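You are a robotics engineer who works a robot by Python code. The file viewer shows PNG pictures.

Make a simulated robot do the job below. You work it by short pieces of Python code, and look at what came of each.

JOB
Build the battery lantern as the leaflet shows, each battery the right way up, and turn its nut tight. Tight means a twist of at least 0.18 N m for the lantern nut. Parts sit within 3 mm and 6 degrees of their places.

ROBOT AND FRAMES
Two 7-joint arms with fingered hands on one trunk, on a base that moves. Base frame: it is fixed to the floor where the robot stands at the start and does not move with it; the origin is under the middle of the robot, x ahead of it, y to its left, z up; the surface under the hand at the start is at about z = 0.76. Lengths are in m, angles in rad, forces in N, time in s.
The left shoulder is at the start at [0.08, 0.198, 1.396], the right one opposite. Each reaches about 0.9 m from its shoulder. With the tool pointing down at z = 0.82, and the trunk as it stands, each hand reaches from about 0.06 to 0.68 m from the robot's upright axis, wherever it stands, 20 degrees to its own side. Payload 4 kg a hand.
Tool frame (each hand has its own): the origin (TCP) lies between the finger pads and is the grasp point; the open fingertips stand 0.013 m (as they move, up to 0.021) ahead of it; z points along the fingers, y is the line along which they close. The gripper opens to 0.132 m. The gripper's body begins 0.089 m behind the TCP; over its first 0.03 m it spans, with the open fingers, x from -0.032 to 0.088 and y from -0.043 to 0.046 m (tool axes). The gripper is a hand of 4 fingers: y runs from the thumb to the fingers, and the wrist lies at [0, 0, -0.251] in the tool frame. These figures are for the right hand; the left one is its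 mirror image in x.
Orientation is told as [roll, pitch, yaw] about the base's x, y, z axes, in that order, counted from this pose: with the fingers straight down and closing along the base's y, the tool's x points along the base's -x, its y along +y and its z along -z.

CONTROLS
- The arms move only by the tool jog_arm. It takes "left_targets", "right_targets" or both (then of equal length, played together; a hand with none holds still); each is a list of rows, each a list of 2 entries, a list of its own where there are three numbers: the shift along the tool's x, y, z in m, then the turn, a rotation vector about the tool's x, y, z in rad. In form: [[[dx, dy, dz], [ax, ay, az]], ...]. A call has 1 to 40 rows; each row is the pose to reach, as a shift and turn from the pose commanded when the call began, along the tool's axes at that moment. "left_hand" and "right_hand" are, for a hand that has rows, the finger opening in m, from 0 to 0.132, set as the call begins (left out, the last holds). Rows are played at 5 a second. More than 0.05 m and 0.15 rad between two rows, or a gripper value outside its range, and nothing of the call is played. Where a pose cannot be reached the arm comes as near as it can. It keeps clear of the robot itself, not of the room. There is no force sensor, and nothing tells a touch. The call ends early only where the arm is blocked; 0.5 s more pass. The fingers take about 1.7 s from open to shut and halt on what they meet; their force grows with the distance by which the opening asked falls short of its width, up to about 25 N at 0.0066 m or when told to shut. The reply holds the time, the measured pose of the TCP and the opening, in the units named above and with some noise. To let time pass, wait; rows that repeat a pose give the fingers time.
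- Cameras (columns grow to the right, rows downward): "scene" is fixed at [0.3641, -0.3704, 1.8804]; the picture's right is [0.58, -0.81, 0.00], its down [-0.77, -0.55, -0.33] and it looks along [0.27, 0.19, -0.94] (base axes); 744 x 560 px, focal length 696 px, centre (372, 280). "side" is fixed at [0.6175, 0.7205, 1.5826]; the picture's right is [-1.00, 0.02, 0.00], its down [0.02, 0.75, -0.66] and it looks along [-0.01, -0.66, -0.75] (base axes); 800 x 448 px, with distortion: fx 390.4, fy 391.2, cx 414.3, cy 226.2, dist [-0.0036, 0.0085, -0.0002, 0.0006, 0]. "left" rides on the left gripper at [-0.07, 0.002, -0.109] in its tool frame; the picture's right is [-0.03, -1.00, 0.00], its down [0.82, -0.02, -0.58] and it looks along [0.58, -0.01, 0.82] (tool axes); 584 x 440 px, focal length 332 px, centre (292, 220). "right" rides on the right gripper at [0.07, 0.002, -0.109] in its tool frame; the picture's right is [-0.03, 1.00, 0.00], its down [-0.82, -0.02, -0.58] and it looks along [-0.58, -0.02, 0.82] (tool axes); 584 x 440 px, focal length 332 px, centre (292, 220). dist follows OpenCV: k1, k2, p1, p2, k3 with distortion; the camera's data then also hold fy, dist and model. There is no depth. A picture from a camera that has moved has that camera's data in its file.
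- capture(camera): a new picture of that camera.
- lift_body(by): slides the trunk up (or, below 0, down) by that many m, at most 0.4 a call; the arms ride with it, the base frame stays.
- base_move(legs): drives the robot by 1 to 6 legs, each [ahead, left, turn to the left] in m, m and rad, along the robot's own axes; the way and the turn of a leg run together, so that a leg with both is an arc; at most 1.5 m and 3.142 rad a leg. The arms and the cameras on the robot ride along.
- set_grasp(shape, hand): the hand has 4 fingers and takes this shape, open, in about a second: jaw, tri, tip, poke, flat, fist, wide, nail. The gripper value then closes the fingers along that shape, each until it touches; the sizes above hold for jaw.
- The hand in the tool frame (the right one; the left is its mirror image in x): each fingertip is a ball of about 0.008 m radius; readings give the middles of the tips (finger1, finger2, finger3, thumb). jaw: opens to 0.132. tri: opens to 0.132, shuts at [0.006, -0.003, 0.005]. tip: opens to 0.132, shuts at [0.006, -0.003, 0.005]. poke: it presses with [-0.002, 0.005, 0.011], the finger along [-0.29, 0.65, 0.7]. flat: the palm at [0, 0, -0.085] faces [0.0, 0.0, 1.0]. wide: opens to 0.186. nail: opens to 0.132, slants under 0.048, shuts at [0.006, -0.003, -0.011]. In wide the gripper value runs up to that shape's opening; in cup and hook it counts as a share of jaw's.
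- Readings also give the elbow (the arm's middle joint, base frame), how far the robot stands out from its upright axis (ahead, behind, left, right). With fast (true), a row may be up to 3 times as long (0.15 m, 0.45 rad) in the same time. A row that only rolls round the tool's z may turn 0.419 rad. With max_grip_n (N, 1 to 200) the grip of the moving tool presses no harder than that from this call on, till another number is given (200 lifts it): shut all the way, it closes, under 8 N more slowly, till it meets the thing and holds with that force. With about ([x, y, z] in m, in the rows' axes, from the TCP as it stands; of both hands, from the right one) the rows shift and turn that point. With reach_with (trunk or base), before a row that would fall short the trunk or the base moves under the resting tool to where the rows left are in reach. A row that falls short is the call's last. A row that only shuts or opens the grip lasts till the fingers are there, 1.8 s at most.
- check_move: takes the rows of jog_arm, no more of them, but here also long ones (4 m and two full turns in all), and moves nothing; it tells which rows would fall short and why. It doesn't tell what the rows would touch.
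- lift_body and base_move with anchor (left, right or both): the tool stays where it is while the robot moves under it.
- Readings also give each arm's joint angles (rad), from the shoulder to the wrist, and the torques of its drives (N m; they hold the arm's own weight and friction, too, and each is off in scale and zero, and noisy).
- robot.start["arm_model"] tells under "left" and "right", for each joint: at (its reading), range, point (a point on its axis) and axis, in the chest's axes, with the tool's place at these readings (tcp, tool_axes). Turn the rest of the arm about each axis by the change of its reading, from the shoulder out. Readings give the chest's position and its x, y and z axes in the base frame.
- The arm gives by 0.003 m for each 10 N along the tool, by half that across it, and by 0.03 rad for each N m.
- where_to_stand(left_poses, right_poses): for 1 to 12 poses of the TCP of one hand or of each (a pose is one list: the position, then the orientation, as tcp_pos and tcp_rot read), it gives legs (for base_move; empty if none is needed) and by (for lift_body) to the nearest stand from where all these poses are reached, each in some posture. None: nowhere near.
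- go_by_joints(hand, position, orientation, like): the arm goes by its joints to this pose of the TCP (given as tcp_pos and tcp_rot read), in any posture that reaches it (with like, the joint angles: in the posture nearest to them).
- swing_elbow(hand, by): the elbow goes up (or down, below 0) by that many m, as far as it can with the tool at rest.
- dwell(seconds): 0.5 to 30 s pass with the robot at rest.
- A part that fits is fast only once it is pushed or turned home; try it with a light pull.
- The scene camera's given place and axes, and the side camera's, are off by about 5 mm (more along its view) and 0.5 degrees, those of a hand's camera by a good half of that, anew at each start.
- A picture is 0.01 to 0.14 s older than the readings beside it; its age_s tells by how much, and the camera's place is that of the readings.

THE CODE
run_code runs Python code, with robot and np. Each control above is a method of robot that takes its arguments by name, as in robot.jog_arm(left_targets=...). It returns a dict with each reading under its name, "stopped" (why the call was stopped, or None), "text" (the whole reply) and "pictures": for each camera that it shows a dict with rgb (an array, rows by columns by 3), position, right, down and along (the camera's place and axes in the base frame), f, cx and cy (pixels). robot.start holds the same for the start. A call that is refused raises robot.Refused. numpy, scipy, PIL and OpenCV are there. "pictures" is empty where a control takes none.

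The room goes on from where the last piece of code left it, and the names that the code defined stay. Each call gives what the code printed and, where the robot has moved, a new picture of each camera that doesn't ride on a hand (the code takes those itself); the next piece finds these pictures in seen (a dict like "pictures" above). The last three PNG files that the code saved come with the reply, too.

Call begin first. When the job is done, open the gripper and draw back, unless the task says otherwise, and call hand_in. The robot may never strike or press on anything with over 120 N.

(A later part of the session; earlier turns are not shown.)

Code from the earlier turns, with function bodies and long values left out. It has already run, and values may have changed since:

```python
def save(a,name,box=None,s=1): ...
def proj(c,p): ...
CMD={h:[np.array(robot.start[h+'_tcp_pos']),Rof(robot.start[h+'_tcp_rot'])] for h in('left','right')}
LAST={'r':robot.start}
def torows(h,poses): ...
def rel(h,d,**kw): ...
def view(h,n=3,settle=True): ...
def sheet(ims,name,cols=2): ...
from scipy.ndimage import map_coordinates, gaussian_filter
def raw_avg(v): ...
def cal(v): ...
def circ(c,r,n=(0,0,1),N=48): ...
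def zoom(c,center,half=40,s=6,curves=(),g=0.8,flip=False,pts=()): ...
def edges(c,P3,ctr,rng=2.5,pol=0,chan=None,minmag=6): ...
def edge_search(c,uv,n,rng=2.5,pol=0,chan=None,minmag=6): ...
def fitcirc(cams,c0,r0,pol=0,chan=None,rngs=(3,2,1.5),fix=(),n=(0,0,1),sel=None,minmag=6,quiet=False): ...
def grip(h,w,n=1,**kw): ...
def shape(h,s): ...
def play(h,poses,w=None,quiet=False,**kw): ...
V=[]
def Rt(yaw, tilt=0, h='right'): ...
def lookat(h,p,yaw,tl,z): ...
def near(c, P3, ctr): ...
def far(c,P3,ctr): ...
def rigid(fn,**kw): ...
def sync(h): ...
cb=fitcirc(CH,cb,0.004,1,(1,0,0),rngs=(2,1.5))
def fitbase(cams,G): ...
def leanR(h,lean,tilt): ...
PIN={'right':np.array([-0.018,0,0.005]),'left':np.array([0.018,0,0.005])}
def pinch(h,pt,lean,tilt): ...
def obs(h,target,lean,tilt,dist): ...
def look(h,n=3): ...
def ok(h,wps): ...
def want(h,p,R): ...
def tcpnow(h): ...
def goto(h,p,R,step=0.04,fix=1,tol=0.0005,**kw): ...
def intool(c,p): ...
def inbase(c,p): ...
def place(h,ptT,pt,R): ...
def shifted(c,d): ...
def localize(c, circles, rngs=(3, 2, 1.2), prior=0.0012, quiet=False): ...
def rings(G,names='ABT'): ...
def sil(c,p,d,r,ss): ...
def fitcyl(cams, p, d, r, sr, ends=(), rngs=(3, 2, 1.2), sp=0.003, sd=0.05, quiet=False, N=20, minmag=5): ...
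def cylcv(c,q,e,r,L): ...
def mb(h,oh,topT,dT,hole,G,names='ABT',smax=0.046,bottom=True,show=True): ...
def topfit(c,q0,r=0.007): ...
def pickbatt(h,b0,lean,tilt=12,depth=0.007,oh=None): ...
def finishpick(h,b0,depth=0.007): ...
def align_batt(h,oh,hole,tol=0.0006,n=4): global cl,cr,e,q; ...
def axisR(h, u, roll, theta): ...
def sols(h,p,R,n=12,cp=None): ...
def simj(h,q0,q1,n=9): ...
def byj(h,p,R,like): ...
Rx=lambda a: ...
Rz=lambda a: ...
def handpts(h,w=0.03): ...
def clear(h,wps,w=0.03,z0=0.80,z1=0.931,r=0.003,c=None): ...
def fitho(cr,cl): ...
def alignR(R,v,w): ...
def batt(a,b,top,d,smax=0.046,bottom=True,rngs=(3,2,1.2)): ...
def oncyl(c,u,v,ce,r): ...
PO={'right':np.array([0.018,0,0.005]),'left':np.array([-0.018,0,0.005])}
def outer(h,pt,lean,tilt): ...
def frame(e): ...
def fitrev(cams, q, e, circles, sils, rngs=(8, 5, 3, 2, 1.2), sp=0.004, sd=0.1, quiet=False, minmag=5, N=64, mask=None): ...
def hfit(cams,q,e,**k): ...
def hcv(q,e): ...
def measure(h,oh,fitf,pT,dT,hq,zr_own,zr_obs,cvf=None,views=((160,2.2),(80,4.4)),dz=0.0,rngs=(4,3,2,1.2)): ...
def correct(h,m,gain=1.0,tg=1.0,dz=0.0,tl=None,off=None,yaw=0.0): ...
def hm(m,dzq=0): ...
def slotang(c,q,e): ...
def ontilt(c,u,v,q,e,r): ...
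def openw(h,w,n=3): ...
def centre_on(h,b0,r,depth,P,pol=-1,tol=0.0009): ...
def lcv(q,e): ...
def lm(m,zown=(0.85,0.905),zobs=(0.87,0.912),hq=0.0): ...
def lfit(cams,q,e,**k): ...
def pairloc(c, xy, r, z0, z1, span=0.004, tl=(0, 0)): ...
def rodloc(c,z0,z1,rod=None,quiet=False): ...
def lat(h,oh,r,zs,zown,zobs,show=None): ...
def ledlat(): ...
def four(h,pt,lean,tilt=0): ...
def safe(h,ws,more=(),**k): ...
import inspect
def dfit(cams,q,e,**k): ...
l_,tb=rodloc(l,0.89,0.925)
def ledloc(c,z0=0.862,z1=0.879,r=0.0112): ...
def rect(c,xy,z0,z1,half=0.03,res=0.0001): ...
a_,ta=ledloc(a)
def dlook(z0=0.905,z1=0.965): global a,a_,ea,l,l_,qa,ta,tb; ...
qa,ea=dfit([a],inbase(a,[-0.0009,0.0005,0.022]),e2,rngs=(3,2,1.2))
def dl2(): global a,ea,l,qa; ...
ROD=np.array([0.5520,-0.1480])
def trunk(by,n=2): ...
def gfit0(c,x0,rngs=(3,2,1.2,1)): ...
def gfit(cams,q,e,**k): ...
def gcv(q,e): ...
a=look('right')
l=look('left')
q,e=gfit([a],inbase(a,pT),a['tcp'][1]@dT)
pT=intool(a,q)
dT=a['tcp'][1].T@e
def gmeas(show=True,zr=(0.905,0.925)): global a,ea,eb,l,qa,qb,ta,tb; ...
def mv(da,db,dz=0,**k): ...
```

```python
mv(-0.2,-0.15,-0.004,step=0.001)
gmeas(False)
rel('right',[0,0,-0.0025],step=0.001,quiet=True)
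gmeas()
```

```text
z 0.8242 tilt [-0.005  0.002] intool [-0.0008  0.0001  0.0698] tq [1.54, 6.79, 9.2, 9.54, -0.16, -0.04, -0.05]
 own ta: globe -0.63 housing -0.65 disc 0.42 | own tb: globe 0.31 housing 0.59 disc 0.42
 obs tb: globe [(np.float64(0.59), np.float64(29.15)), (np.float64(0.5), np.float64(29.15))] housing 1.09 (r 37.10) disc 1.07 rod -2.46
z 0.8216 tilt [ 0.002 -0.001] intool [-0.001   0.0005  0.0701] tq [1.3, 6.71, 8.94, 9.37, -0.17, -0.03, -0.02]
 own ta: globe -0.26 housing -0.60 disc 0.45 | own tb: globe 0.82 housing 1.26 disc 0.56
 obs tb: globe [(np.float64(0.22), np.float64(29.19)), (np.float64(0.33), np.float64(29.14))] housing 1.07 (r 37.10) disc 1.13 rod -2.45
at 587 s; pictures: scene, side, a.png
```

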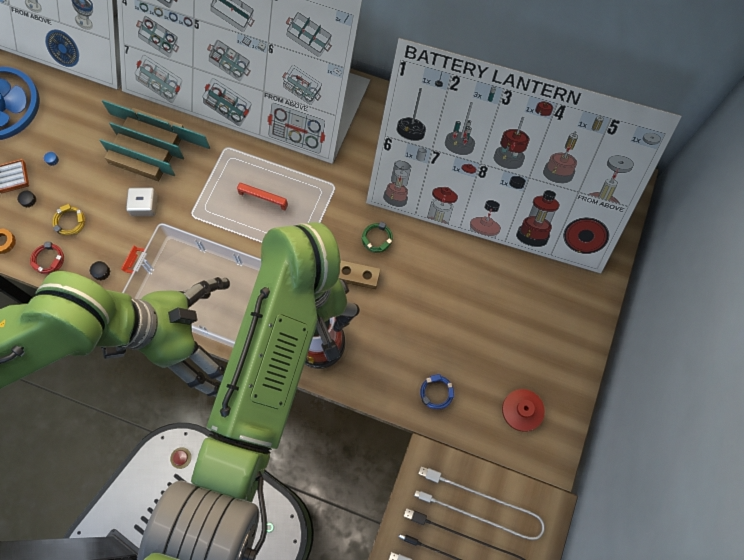

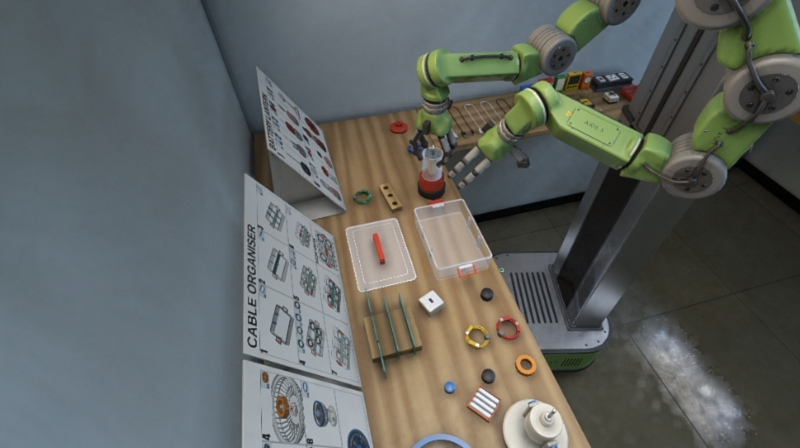

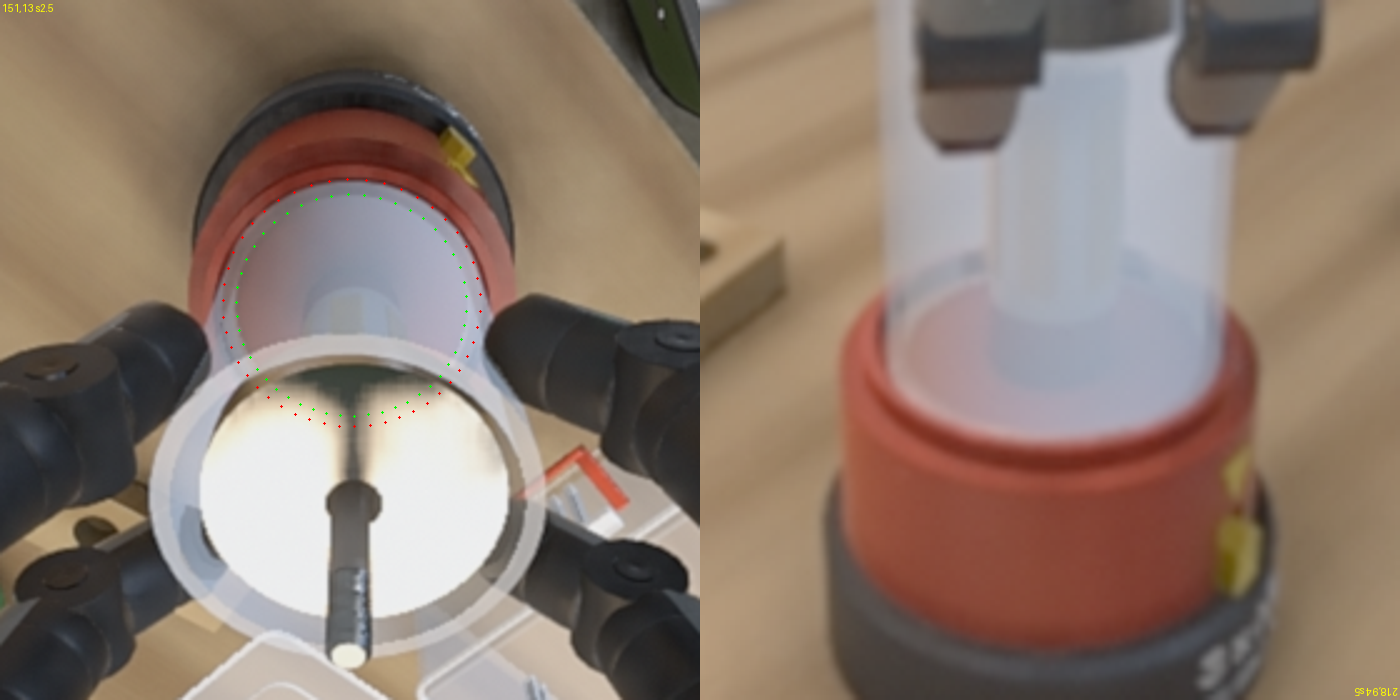

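```python
openw('right',0.066)
gmeas(False)
rel('right',[0,0,0.10],step=0.02,quiet=True)
a=look('right');l=look('left')
qg,eg=gfit([a],np.r_[ROD,0.8216],[0,0,1]);qg2,eg2=gfit([l],np.r_[ROD,0.8216],[0,0,1])
sheet([zoom(a,qg+eg*0.06,80,4.375,g=0.7),zoom(l,qg+[0,0,0.035],100,3.5,g=0.6,flip=True)],'a.png')
```

```text
right w 0.0647 [[0.0178, 0.0409, 0.0056], [-0.0181, 0.0405, 0.005], [-0.0177, -0.0397, 0.0042], [0.0191, -0.0402, 0.005]]
open [ 0.0409  0.0405 -0.0397 -0.0402]
z 0.8209 tilt [-0.002  0.001] intool [-0.0006 -0.      0.0709] tq [1.74, 6.37, 8.96, 9.32, -0.2, -0.06, -0.05]
 own ta: globe -0.74 housing -0.60 disc 0.42 | own tb: globe 0.44 housing 0.81 disc 0.51
 obs tb: globe [(np.float64(0.22), np.float64(29.15)), (np.float64(0.21), np.float64(28.99))] housing 0.84 (r 37.10) disc 0.57 rod -4.03
rev [ 552.59 -148.58  821.5 ] [0.001 0.    1.   ] n 183 med 0.15
rev [ 552.39 -147.61  820.84] [-0.001 -0.004  1.   ] n 148 med 0.19
at 592 s; pictures: scene, side, a.png
```

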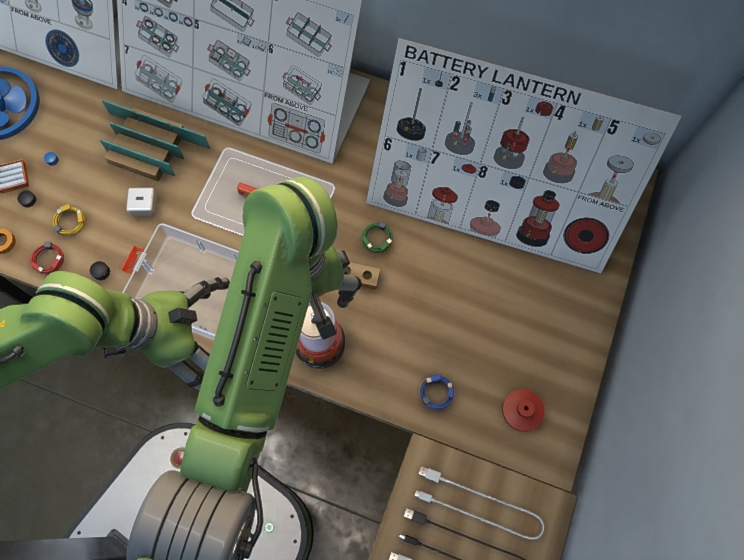

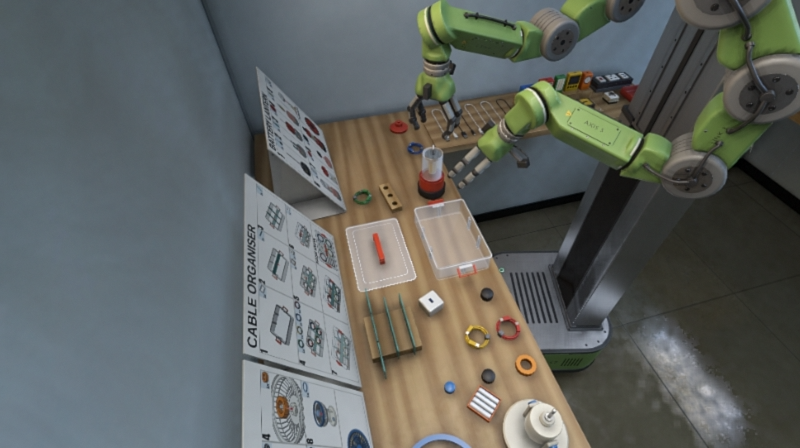

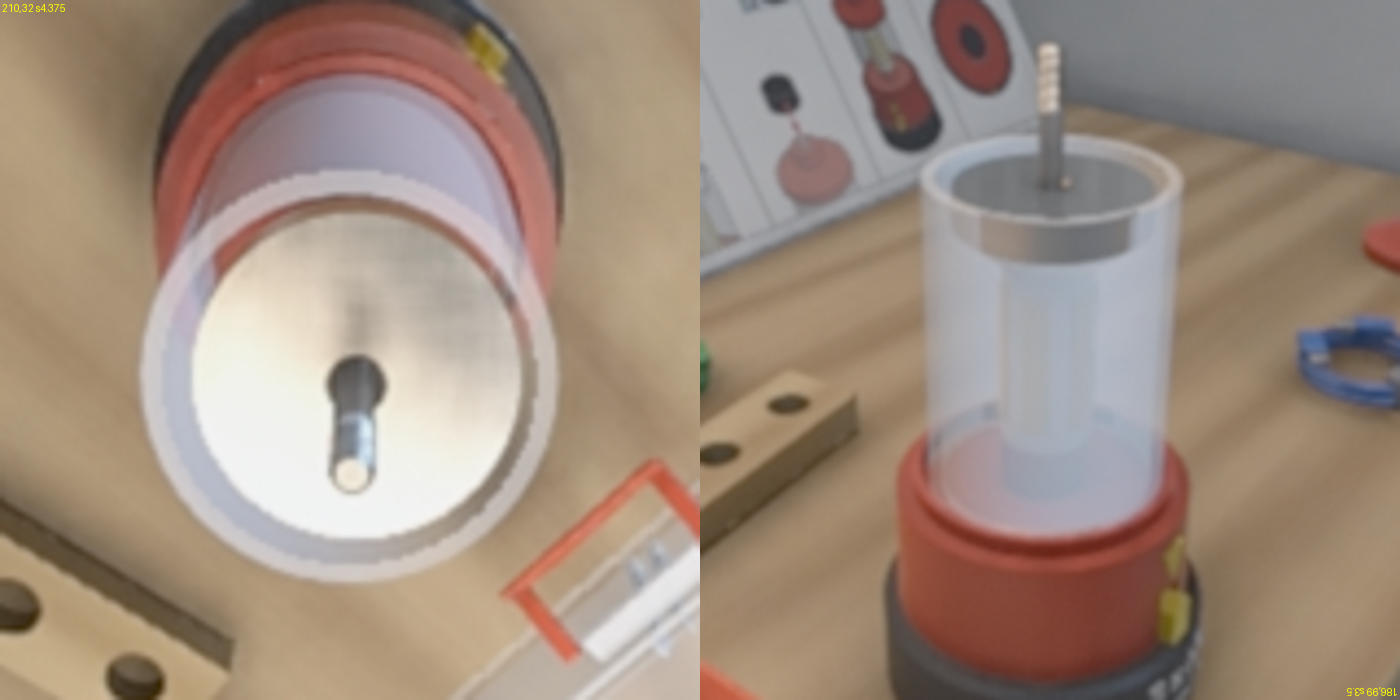

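```python
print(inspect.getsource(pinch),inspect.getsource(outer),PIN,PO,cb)
for lean in (150,180,210):
    ps=[(CMD['right'][0]+[0.05,-0.1,0.0],CMD['right'][1]),outer('right',[cb[0],cb[1],0.90],lean,0),outer('right',[cb[0],cb[1],0.781],lean,0)]
    print(lean,robot.check_move(right_targets=torows('right',[(np.array(p),R) for p,R in ps]))['text'].split('\n')[0][:300])
```

```text
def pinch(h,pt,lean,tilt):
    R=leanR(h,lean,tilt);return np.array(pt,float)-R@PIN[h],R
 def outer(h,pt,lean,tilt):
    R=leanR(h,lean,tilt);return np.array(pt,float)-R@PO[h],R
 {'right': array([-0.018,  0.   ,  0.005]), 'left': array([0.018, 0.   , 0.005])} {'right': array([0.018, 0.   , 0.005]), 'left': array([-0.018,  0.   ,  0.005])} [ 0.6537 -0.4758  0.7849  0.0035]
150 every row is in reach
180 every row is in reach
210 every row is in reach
at 592 s; pictures: scene, side
```

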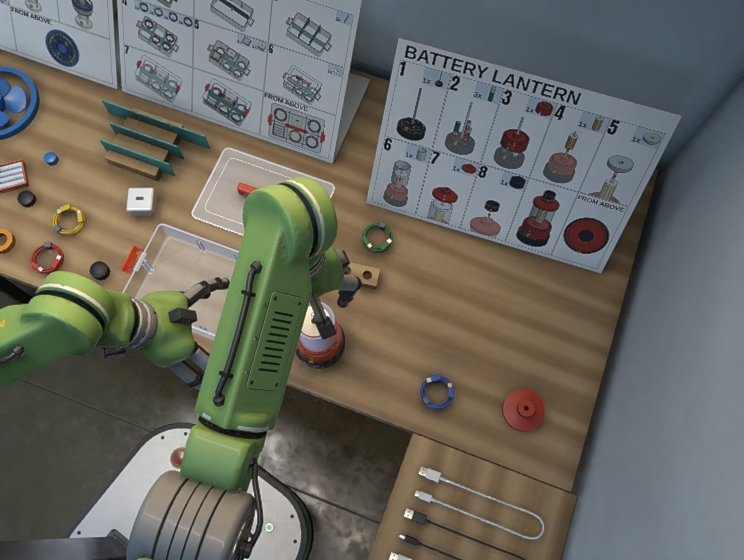

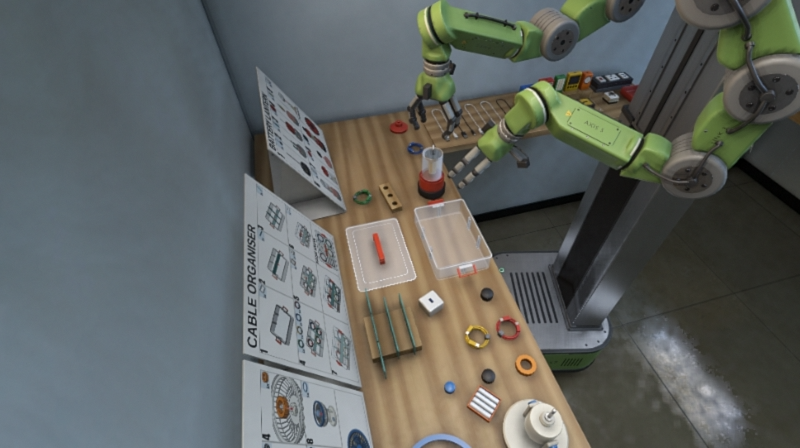

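```python
w1=(CMD['right'][0]+[0.04,-0.14,0.0],leanR('right',220,0))
w2=obs('right',[cb[0],cb[1],0.775],150,25,0.17)
print(w2[0])
safe('right',[w1,(w2[0]+[0,0,0.06],w2[1]),w2],quiet=True)
k1=look('right')
w3=outer('right',[cb[0],cb[1],0.825],200,0)
safe('right',[(w2[0]+[0,0,0.02],w2[1]),w3],quiet=True,w=0.05)
k2=look('right')
cvs=[circ([cb[0],cb[1],0.785],0.013),circ([cb[0],cb[1],0.767],0.033),circ([cb[0],cb[1],0.760],0.033),circ([cb[0],cb[1],0.774],0.013)]
sheet([zoom(k1,[cb[0],cb[1],0.772],85,4.1,cvs,g=0.6,flip=True),zoom(k2,[cb[0],cb[1],0.772],85,4.1,cvs,g=0.6,flip=True)],'a.png')
```

```text
[ 0.6208 -0.4562  0.7906]
at 599 s; pictures: scene, side, a.png
```

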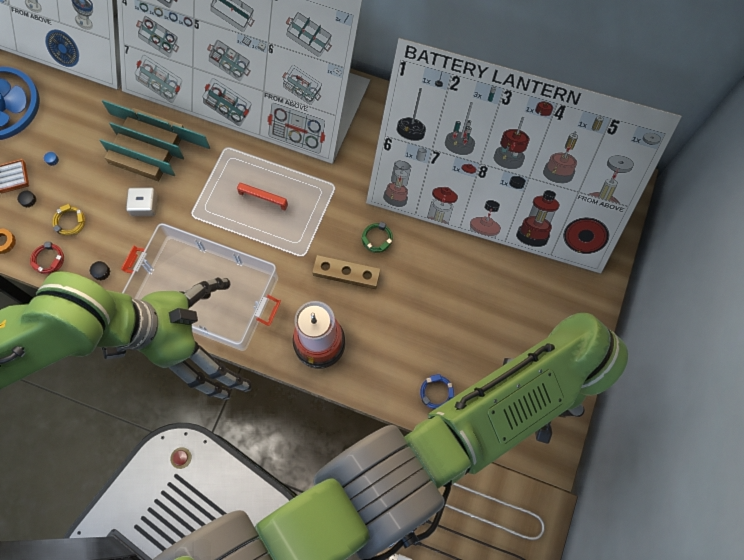

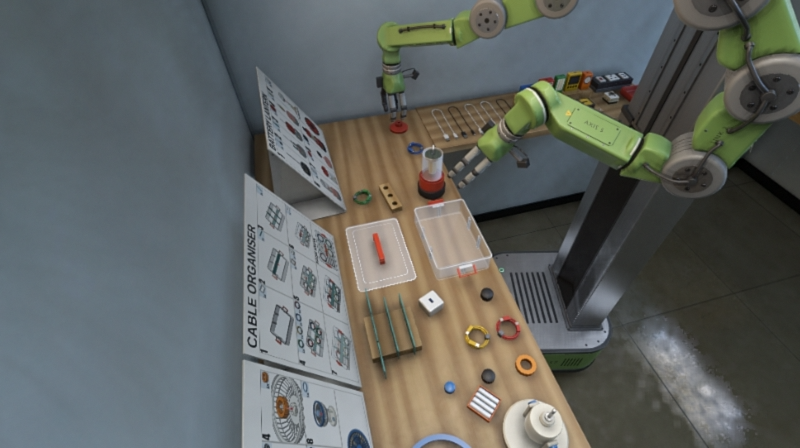

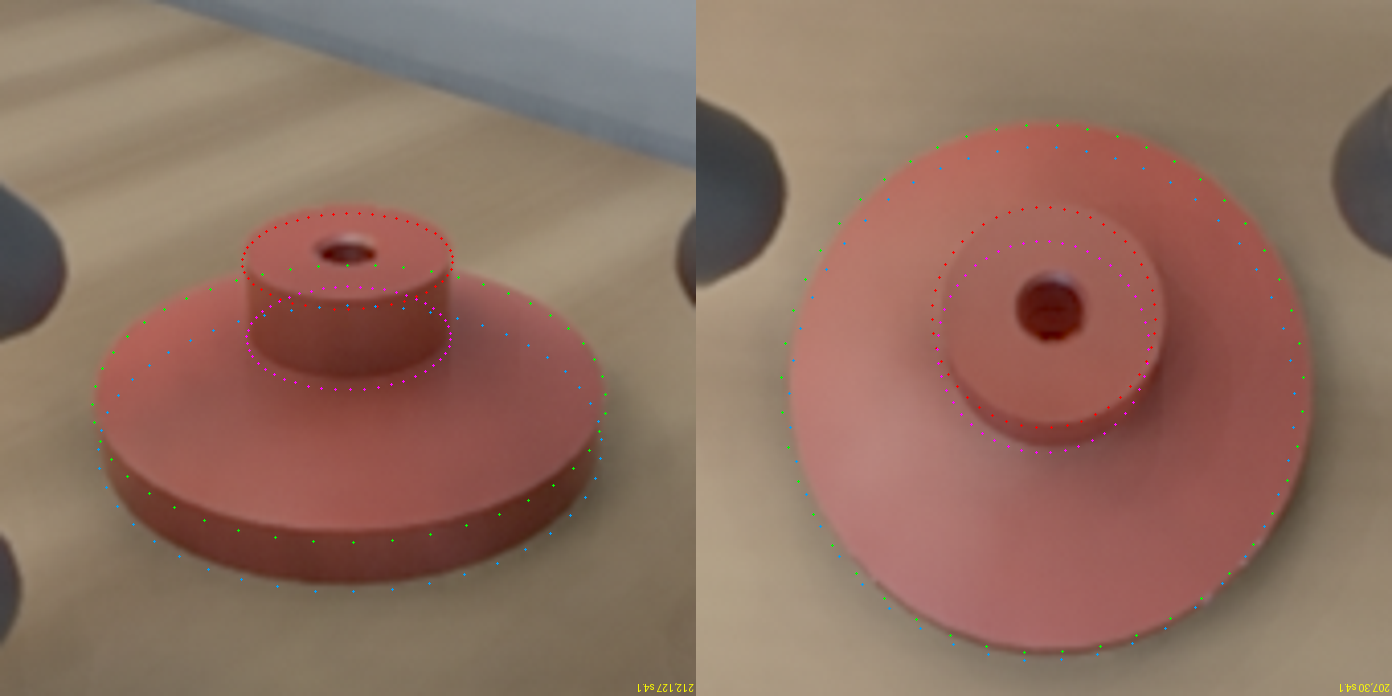

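```python
def cfit(cams,q,e,**k):
    ks=list(range(len(cams)));k.setdefault('sp',0.002);k.setdefault('sd',0.05);k.setdefault('minmag',4);k.setdefault('rngs',(3,2,1.2,1))
    return fitrev(cams,q,e,[(0,.033,'near',ks),(0.0075,.033,'all',ks),(0.025,.013,'all',ks),(0.025,.004,'all',ks)],[],**k)
def ccv(q,e): return [circ(q,.033,e),circ(q+e*.0075,.033,e),circ(q+e*.025,.013,e),circ(q+e*.025,.004,e)]
qc,ec=cfit([k1],[cb[0],cb[1],0.7605],[0,0,1]);qc2,ec2=cfit([k2],[cb[0],cb[1],0.760],[0,0,1]);qc3,ec3=cfit([k1,k2],qc2,[0,0,1])
for nm,z,r_,sel in (('bot',0.760,0.033,near),('edge',0.7675,0.033,None),('top',0.785,0.013,None),('root',0.775,0.013,near)):
    x=fitcirc([k1],np.r_[qc[:2],z+qc[2]-0.76],r_,0,fix=(0,1),sel=sel,rngs=(2,1.2),minmag=4,quiet=True);print(nm,(x[2]-qc[2]).round(4),x[3].round(4))
g=intool(k2,np.r_[qc2[:2],0.7815]);dv=k2['tcp'][1]@(g-PO['right']);print(dv)
rel('right',[dv[0],dv[1],dv[2]+0.008],step=0.01,quiet=True,w=0.04)
for i in range(3):
    k3=look('right');q,e=cfit([k3],qc2,[0,0,1],sd=0.003,sp=0.0015);g=intool(k3,q+[0,0,0.0215]);print(g)
    dv=k3['tcp'][1]@(g-PO['right'])
    if np.linalg.norm(dv[:2])<0.0007 or i==2: break
    rel('right',[dv[0]*0.7,dv[1]*0.7,0],quiet=True)
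save(zoom(k3,q+e*0.01,130,3,ccv(q,e),g=0.6),'a.png')
```

```text
rev [ 653.67 -475.49  761.22] [ 0.    -0.012  1.   ] n 176 med 0.2
rev [ 654.33 -476.63  760.18] [0.003 0.005 1.   ] n 175 med 0.13
rev [ 654.25 -476.55  760.71] [0.002 0.004 1.   ] n 327 med 0.26
bot -0.0008 0.0322
edge 0.0073 0.0326
top 0.0252 0.0129
root 0.0145 0.0132
[ 0.0021  0.0006 -0.0447]
rev [ 654.51 -476.89  759.18] [ 0.004 -0.     1.   ] n 139 med 0.13
[ 0.0178 -0.0001  0.0146]
at 601 s; pictures: scene, side, a.png
```

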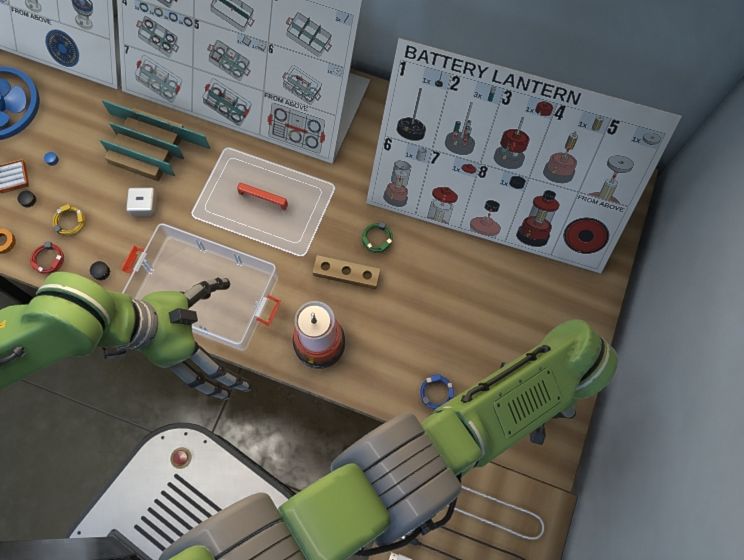

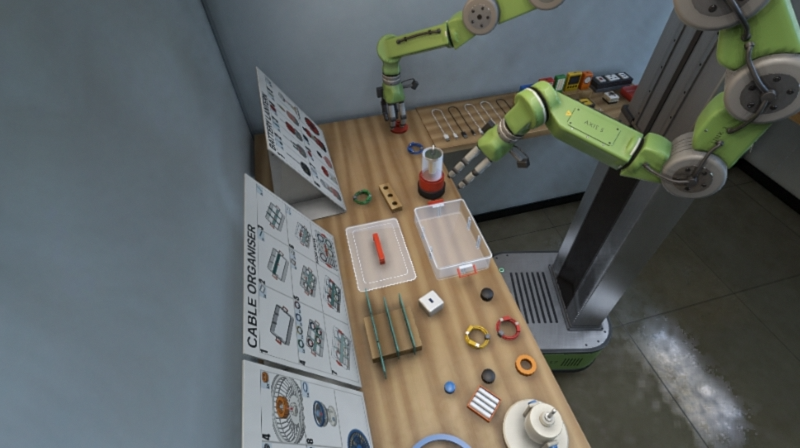

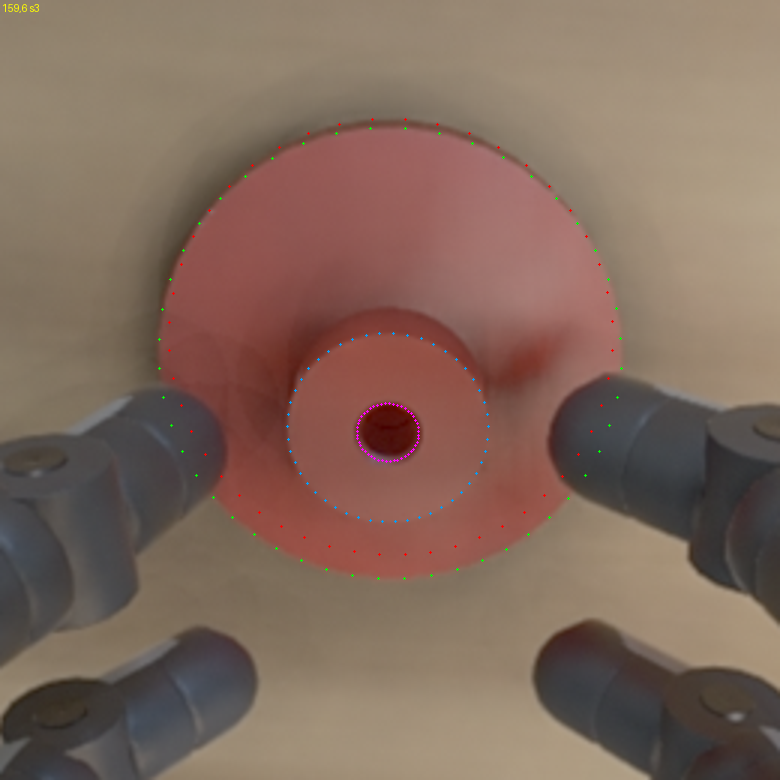

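```python
rel('right',[0,0,-0.0093],step=0.003,quiet=True)
for i in range(3):
    k3=look('right');q,e=cfit([k3],q,[0,0,1],sd=0.003,sp=0.0015);g=intool(k3,q+[0,0,0.0215]);print(g,LAST['r']['right_joint torques'])
    dv=k3['tcp'][1]@(g-PO['right'])
    if np.linalg.norm(dv[:2])<0.0007 or i==2: break
    rel('right',[dv[0]*0.7,dv[1]*0.7,0],quiet=True)
grip('right',0.030,2,max_grip_n=8)
grip('right',0.012,4)
for i in range(2):
    r=robot.dwell(seconds=0.5);print(r['right_width'],np.array(r['right_fingertips']).round(4).tolist())
k4=look('right');q,e=cfit([k4],q,[0,0,1]);print(intool(k4,q),k4['tcp'][1].T@e);pT=intool(k4,q)
save(zoom(k4,q+e*0.01,130,3,ccv(q,e),g=0.6),'a.png')
```

```text
rev [ 654.34 -476.52  759.72] [0.005 0.002 1.   ] n 135 med 0.14
[0.0181 0.0006 0.0034] [1.37, 12.81, 8.87, 7.96, -0.11, 0.02, -0.07]
right w 0.0292 [[0.0182, 0.0256, 0.0053], [-0.0188, 0.0229, 0.005], [-0.0184, -0.023, 0.0046], [0.0185, -0.0228, 0.0066]]
right w 0.0186 [[0.0178, 0.0169, 0.0046], [-0.0178, 0.0063, 0.0012], [-0.0182, -0.0052, 0.0019], [0.0181, -0.02, 0.0052]]
0.0182 [[0.0178, 0.0169, 0.0046], [-0.0181, 0.0059, 0.0035], [-0.0182, -0.0058, 0.0032], [0.0181, -0.02, 0.0052]]
0.0182 [[0.0178, 0.0169, 0.0046], [-0.0181, 0.0059, 0.0035], [-0.0182, -0.0058, 0.0032], [0.0181, -0.02, 0.0052]]
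rev [ 656.31 -478.25  760.14] [-0.011  0.022  1.   ] n 105 med 0.23
[ 0.0174 -0.0022  0.0268] [ 0.0073  0.0194 -0.9998]
at 607 s; pictures: scene, side, a.png
```

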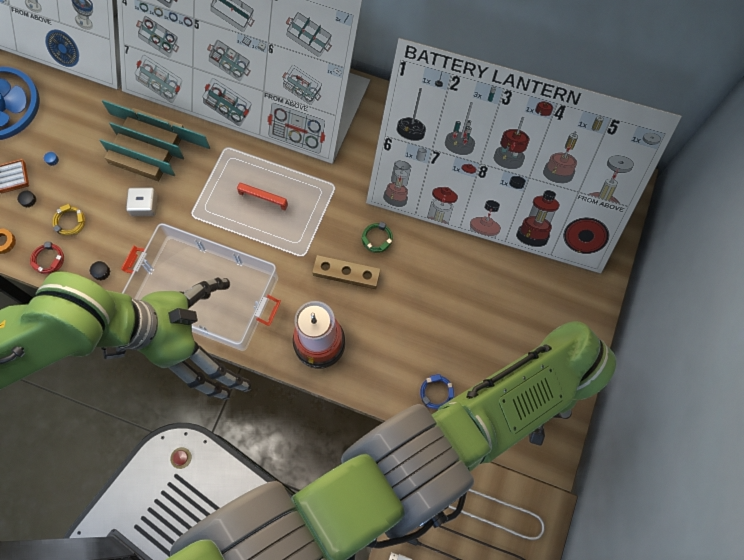

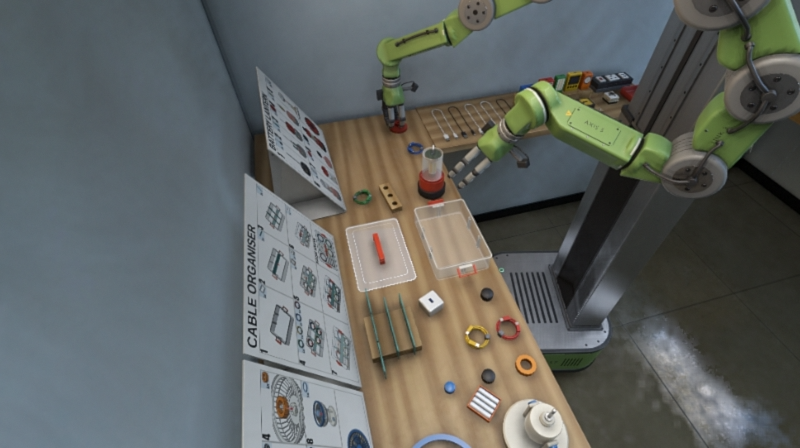

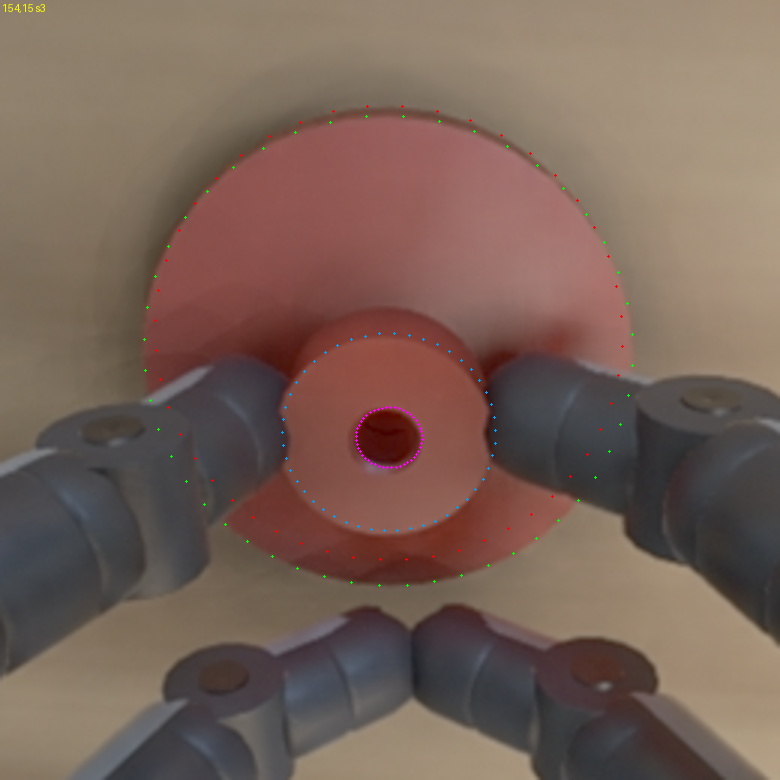

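```python
rel('right',[0,0,0.008],step=0.003,quiet=True)
for i in range(2):
    robot.dwell(seconds=1.0)
    k5=look('right');q,e=cfit([k5],inbase(k5,pT),[0,0,1],rngs=(4,3,2,1.2,1));pT=intool(k5,q);dT=k5['tcp'][1].T@e;print(pT,dT,np.array(LAST['r']['right_fingertips'])[:,1].round(4))
l=look('left')
sheet([zoom(k5,q+e*0.01,117,3,ccv(q,e),g=0.6),zoom(l,q+e*0.01,39,9,g=0.6,flip=True)],'a.png')
```

```text
rev [ 655.9  -478.57  765.85] [-0.006  0.028  1.   ] n 152 med 0.22
[ 0.0174 -0.0019  0.0268] [ 0.0001  0.023  -0.9997] [ 0.0169  0.0059 -0.0058 -0.02  ]
rev [ 655.92 -478.57  765.73] [-0.007  0.028  1.   ] n 150 med 0.2
[ 0.0173 -0.0019  0.0269] [ 0.0006  0.0227 -0.9997] [ 0.0169  0.0059 -0.0058 -0.02  ]
at 611 s; pictures: scene, side, a.png
```

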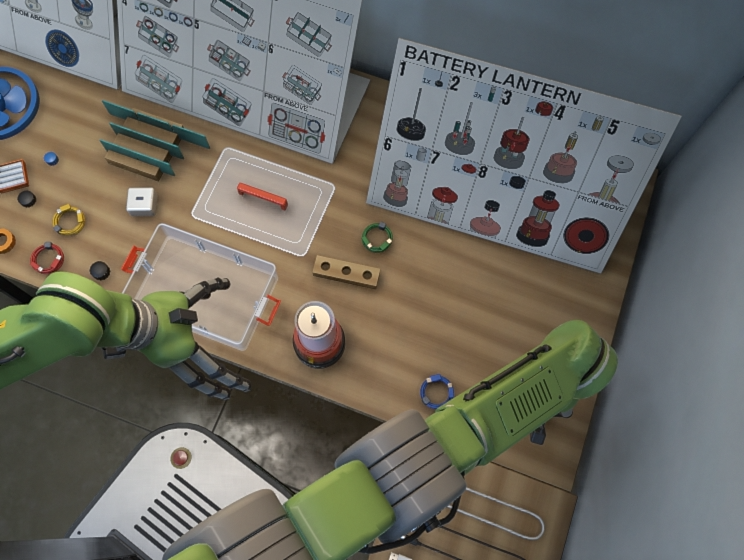

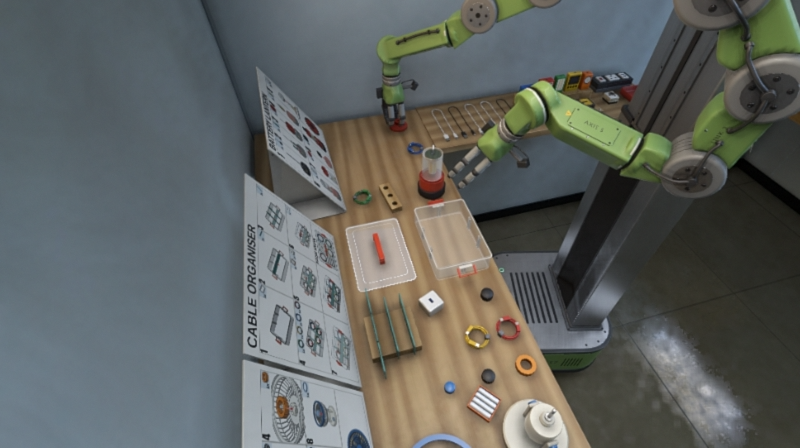

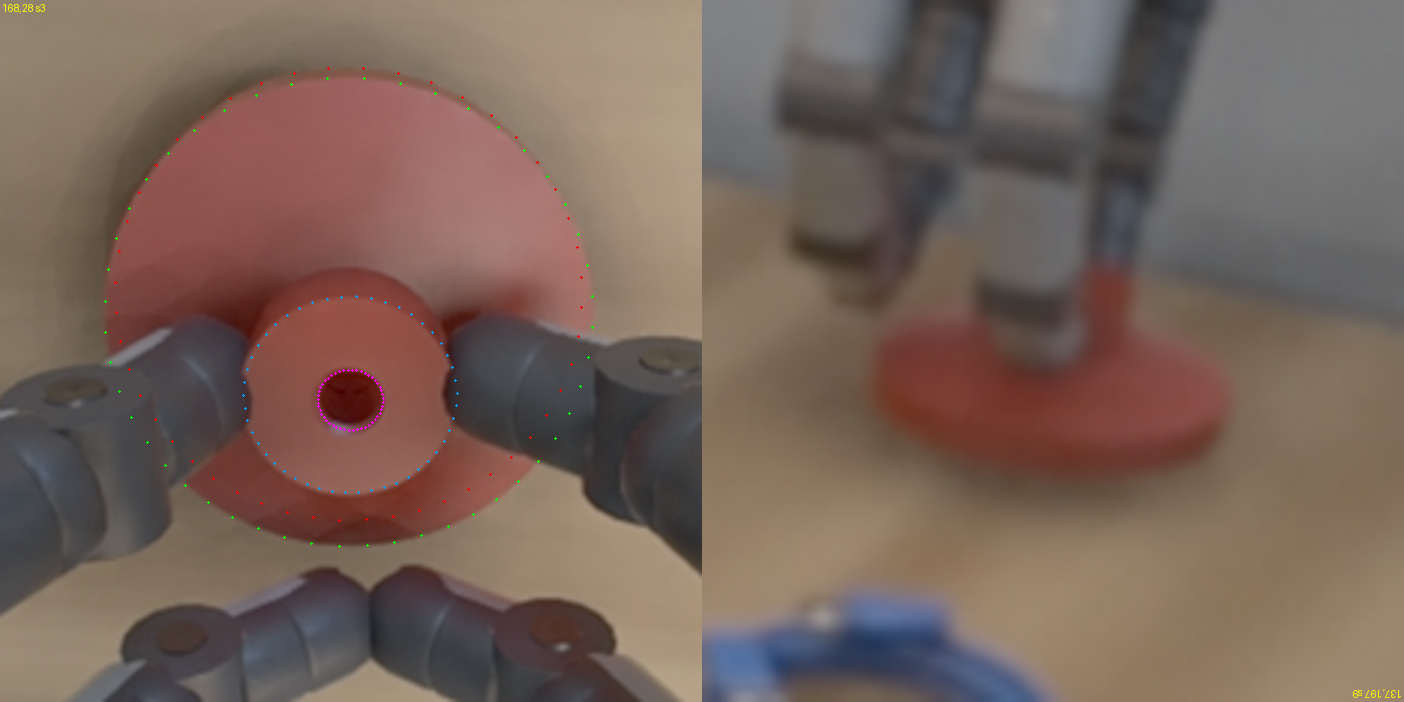

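```python
p,R=CMD['right'];w1=(p+[-0.01,0.01,0.06],R);w2=(p+[-0.05,0.10,0.20],leanR('right',215,0))
Rv=leanR('right',235,0)
w3=want('right',*place('right',pT,[ROD[0],ROD[1],0.958],Rv))
print(clear('right',[w1,w2,w3]))
safe('right',[w1,w2,w3],step=0.025,rstep=0.08,quiet=True)
a=look('right');l=look('left')
qa,ea=cfit([a],inbase(a,pT),a['tcp'][1]@dT);print(intool(a,qa),a['tcp'][1].T@ea)
qb,eb=cfit([l],qa-[0,0,0.001],ea,sd=0.03)
sheet([zoom(a,qa,160,2.2,ccv(qa,ea),g=0.7),zoom(l,qa-[0,0,0.015],80,4.4,ccv(qb,eb),g=0.6,flip=True)],'a.png')
```

```text
[271, 193, 42]
rev [ 551.99 -147.46  956.92] [-0.005  0.015  1.   ] n 139 med 0.21
[ 0.0172 -0.0018  0.0267] [-0.0024  0.0112 -0.9999]
rev [ 550.73 -147.74  956.78] [-0.006  0.011  1.   ] n 91 med 0.22
at 617 s; pictures: scene, side, a.png
```

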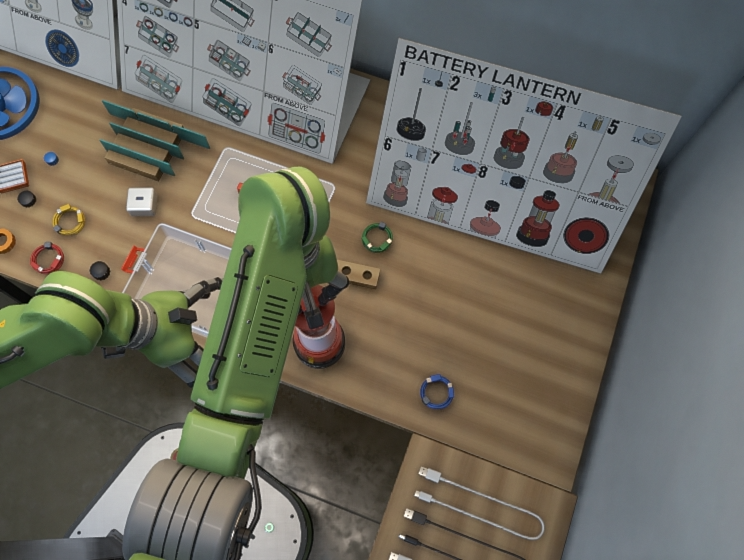

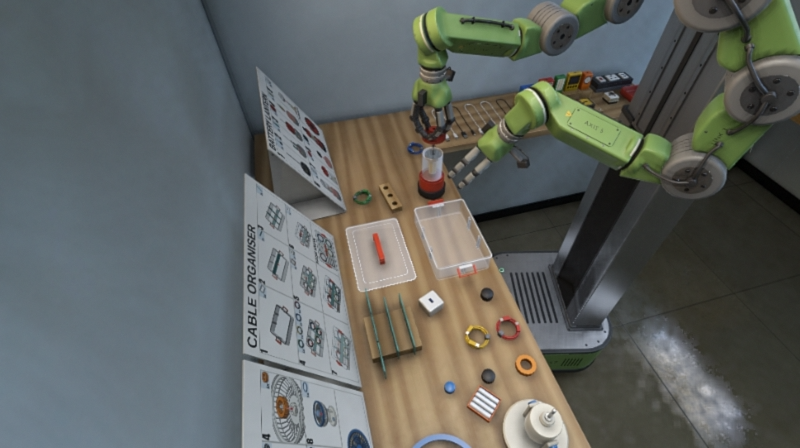

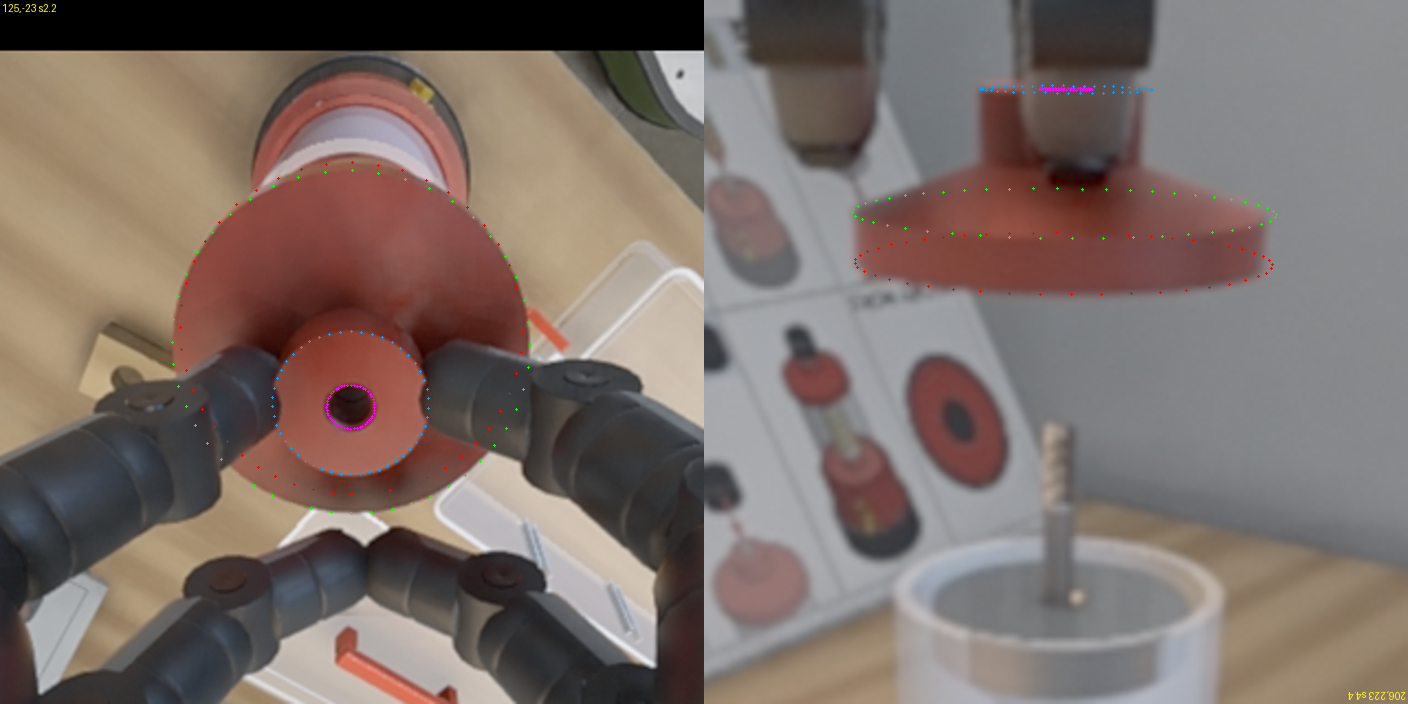

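```python
pT=intool(a,qa);dT=a['tcp'][1].T@ea
def cmeas(show=True):
    global a,l,qa,ea,qb,eb,ta,tb
    a=look('right');l=cal(view('left',3,False));V.pop()
    qa,ea=cfit([a],inbase(a,pT),a['tcp'][1]@dT,quiet=True)
    v=np.r_[ROD-a['position'][:2],0];v/=np.linalg.norm(v);ta=np.array([-v[1],v[0],0])
    rb_=fitcirc([a],np.r_[ROD,0.760],0.042,0,fix=(2,3),rngs=(4,2,1.2),sel=near,quiet=True)
    rh_=fitcirc([a],np.r_[ROD,0.790],0.042,0,fix=(2,3),rngs=(4,2,1.2),sel=near,quiet=True)
    gb_=pairloc(l,ROD,0.029,0.87,0.885);tb=gb_[2];cb_=pairloc(l,ROD,0.0325,qa[2]+0.001,qa[2]+0.005)
    rr=pairloc(l,ROD,0.003,0.904,min(0.926,qa[2]-0.008)) if qa[2]>0.916 else (np.nan,)
    print('z',qa[2].round(4),'tilt',ea[:2].round(3),'intool',intool(a,qa),'tq',LAST['r']['right_joint torques'])
    print(' own ta: cap %.2f base %.2f %.2f | own tb: cap %.2f base %.2f %.2f'%tuple(t[:2]@(x[:2]-ROD)*1000 for t in(ta,tb) for x in (qa+ea*0.01,rb_,rh_)))
    print(' obs tb: cap %.2f (r %.2f) globe %.2f (r %.2f) rod %.2f'%(cb_[0]*1000,cb_[1]*1000,gb_[0]*1000,gb_[1]*1000,rr[0]*1000))
    if show: sheet([zoom(a,np.array([292,140]),140,2.5,[circ(rb_[:3],.042)[::2],circ(rh_[:3],.042)[::2]]+ccv(qa,ea)[1:3],g=0.7),zoom(l,qa-[0,0,0.005],70,5,g=0.6,flip=True)],'a.png')
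cmeas(False)
rel('right',[0,0,-0.020],step=0.005,quiet=True)
cmeas()
```

```text
z 0.9569 tilt [-0.004  0.015] intool [ 0.0172 -0.0018  0.0267] tq [1.33, 6.92, 10.15, 9.51, -0.13, -0.02, -0.04]
 own ta: cap 0.39 base 0.59 0.18 | own tb: cap 0.45 base 0.11 -0.48
 obs tb: cap 0.10 (r 32.59) globe -0.97 (r 28.92) rod -0.74
z 0.9377 tilt [-0.026  0.033] intool [ 0.0173 -0.0017  0.0268] tq [1.02, 7.02, 10.17, 9.68, -0.12, -0.04, -0.06]
 own ta: cap 1.96 base -0.95 0.57 | own tb: cap 0.45 base 1.13 0.15
 obs tb: cap -0.63 (r 32.78) globe -0.99 (r 28.93) rod -0.77
at 619 s; pictures: scene, side, a.png
```

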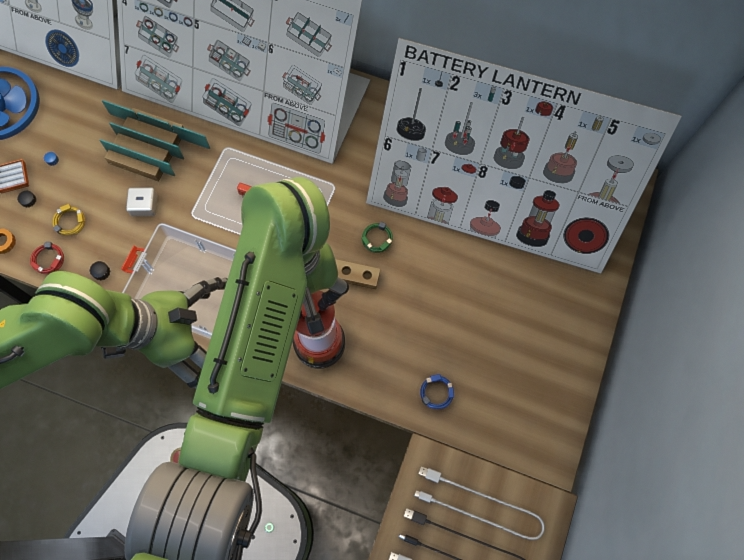

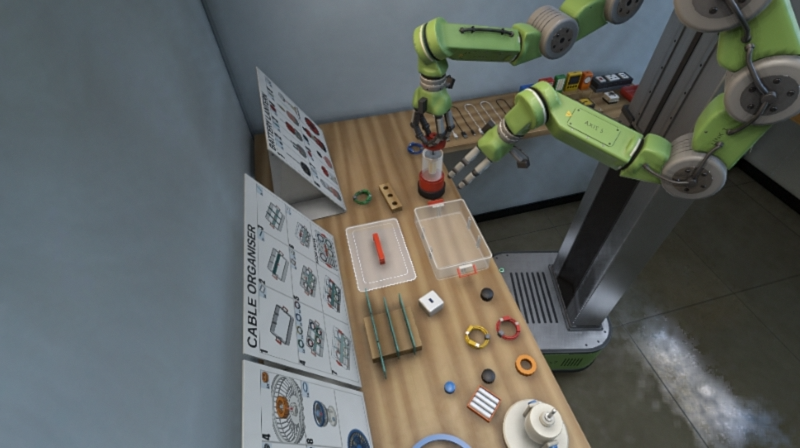

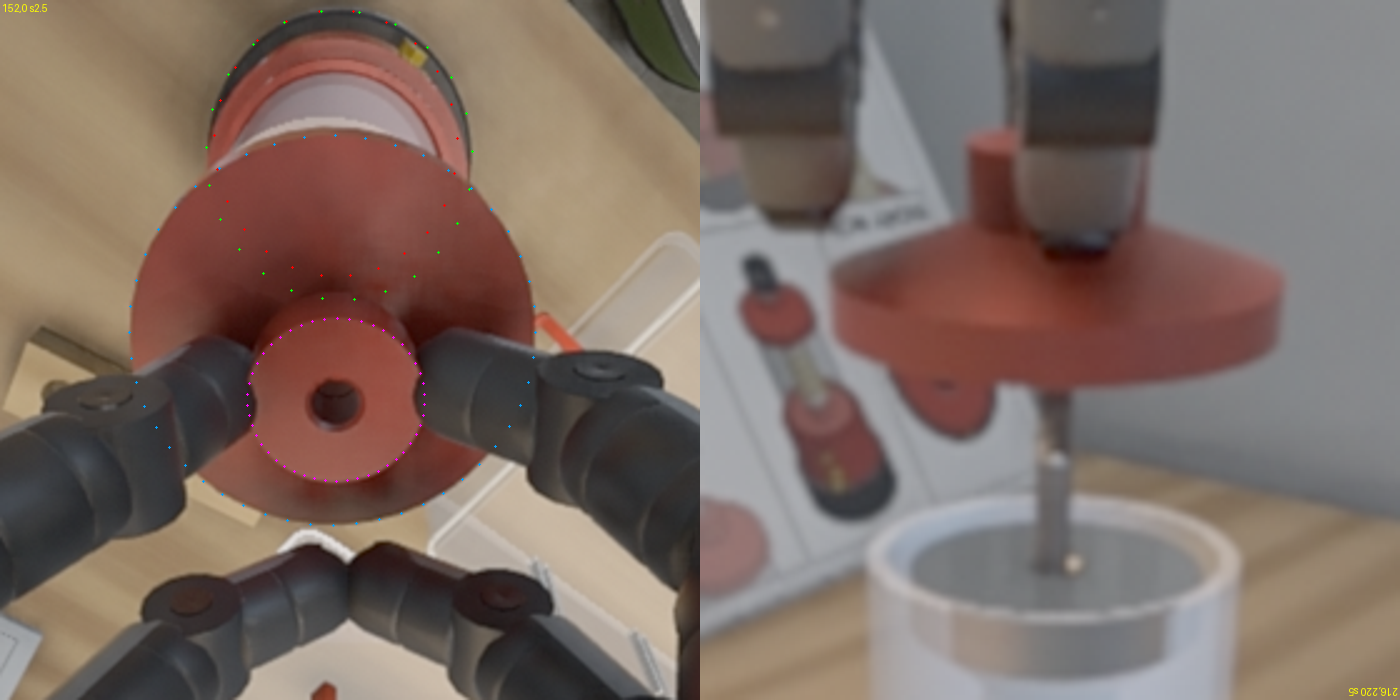

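```python
def symoff(c,z,r0,r1,angs,xy=None,span=0.004):
    # sideways offset of a body of revolution from xy, by mirror symmetry of the picture laid on the plane z
    xy=ROD if xy is None else xy
    v=np.r_[xy-c['position'][:2],0];v/=np.linalg.norm(v);t=np.array([-v[1],v[0],0])
    rs=np.arange(r0,r1,0.0002);th=np.deg2rad(np.array(angs,float))
    def samp(o,sg):
        Pq=np.r_[xy,z]+t*o+rs[None,:,None]*(-np.cos(th)[:,None,None]*v+sg*np.sin(th)[:,None,None]*t)
        uv=proj(c,Pq);pr=np.stack([map_coordinates(c['rgb'][...,i].astype(float),[uv[...,1]-.5,uv[...,0]-.5],order=1,mode='nearest') for i in range(3)],-1)
        g=np.linalg.norm(pr[:,4:]-pr[:,:-4],axis=-1);g=np.sqrt(g);return g-g.mean(1,keepdims=True)
    os_=np.arange(-span,span,0.0001);sc=[]
    for o in os_:
        A,B=samp(o,1),samp(o,-1);sc.append((A*B).sum()/np.sqrt((A*A).sum()*(B*B).sum()))
    i=int(np.argmax(sc));return round(os_[i]*1000,2),round(sc[i],2)
print('base',symoff(a,0.790,0.038,0.047,range(35,80,3)),'housing',symoff(a,0.8265,0.027,0.040,range(35,70,3)),'globe top',symoff(a,0.901,0.024,0.033,range(15,40,3)))
print('cap brim',symoff(a,qa[2]+0.0075,0.029,0.036,range(40,95,3)),'boss',symoff(a,qa[2]+0.025,0.010,0.016,list(range(20,55,4))+list(range(130,165,4))),'bore',symoff(a,qa[2]+0.025,0.002,0.007,range(40,145,5)))
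```

```text
base (np.float64(0.5), np.float64(0.85)) housing (np.float64(0.2), np.float64(0.73)) globe top (np.float64(1.9), np.float64(0.67))
cap brim (np.float64(1.7), np.float64(0.81)) boss (np.float64(2.3), np.float64(0.9)) bore (np.float64(2.4), np.float64(0.93))
at 619 s; pictures: none, as the robot has not moved
```

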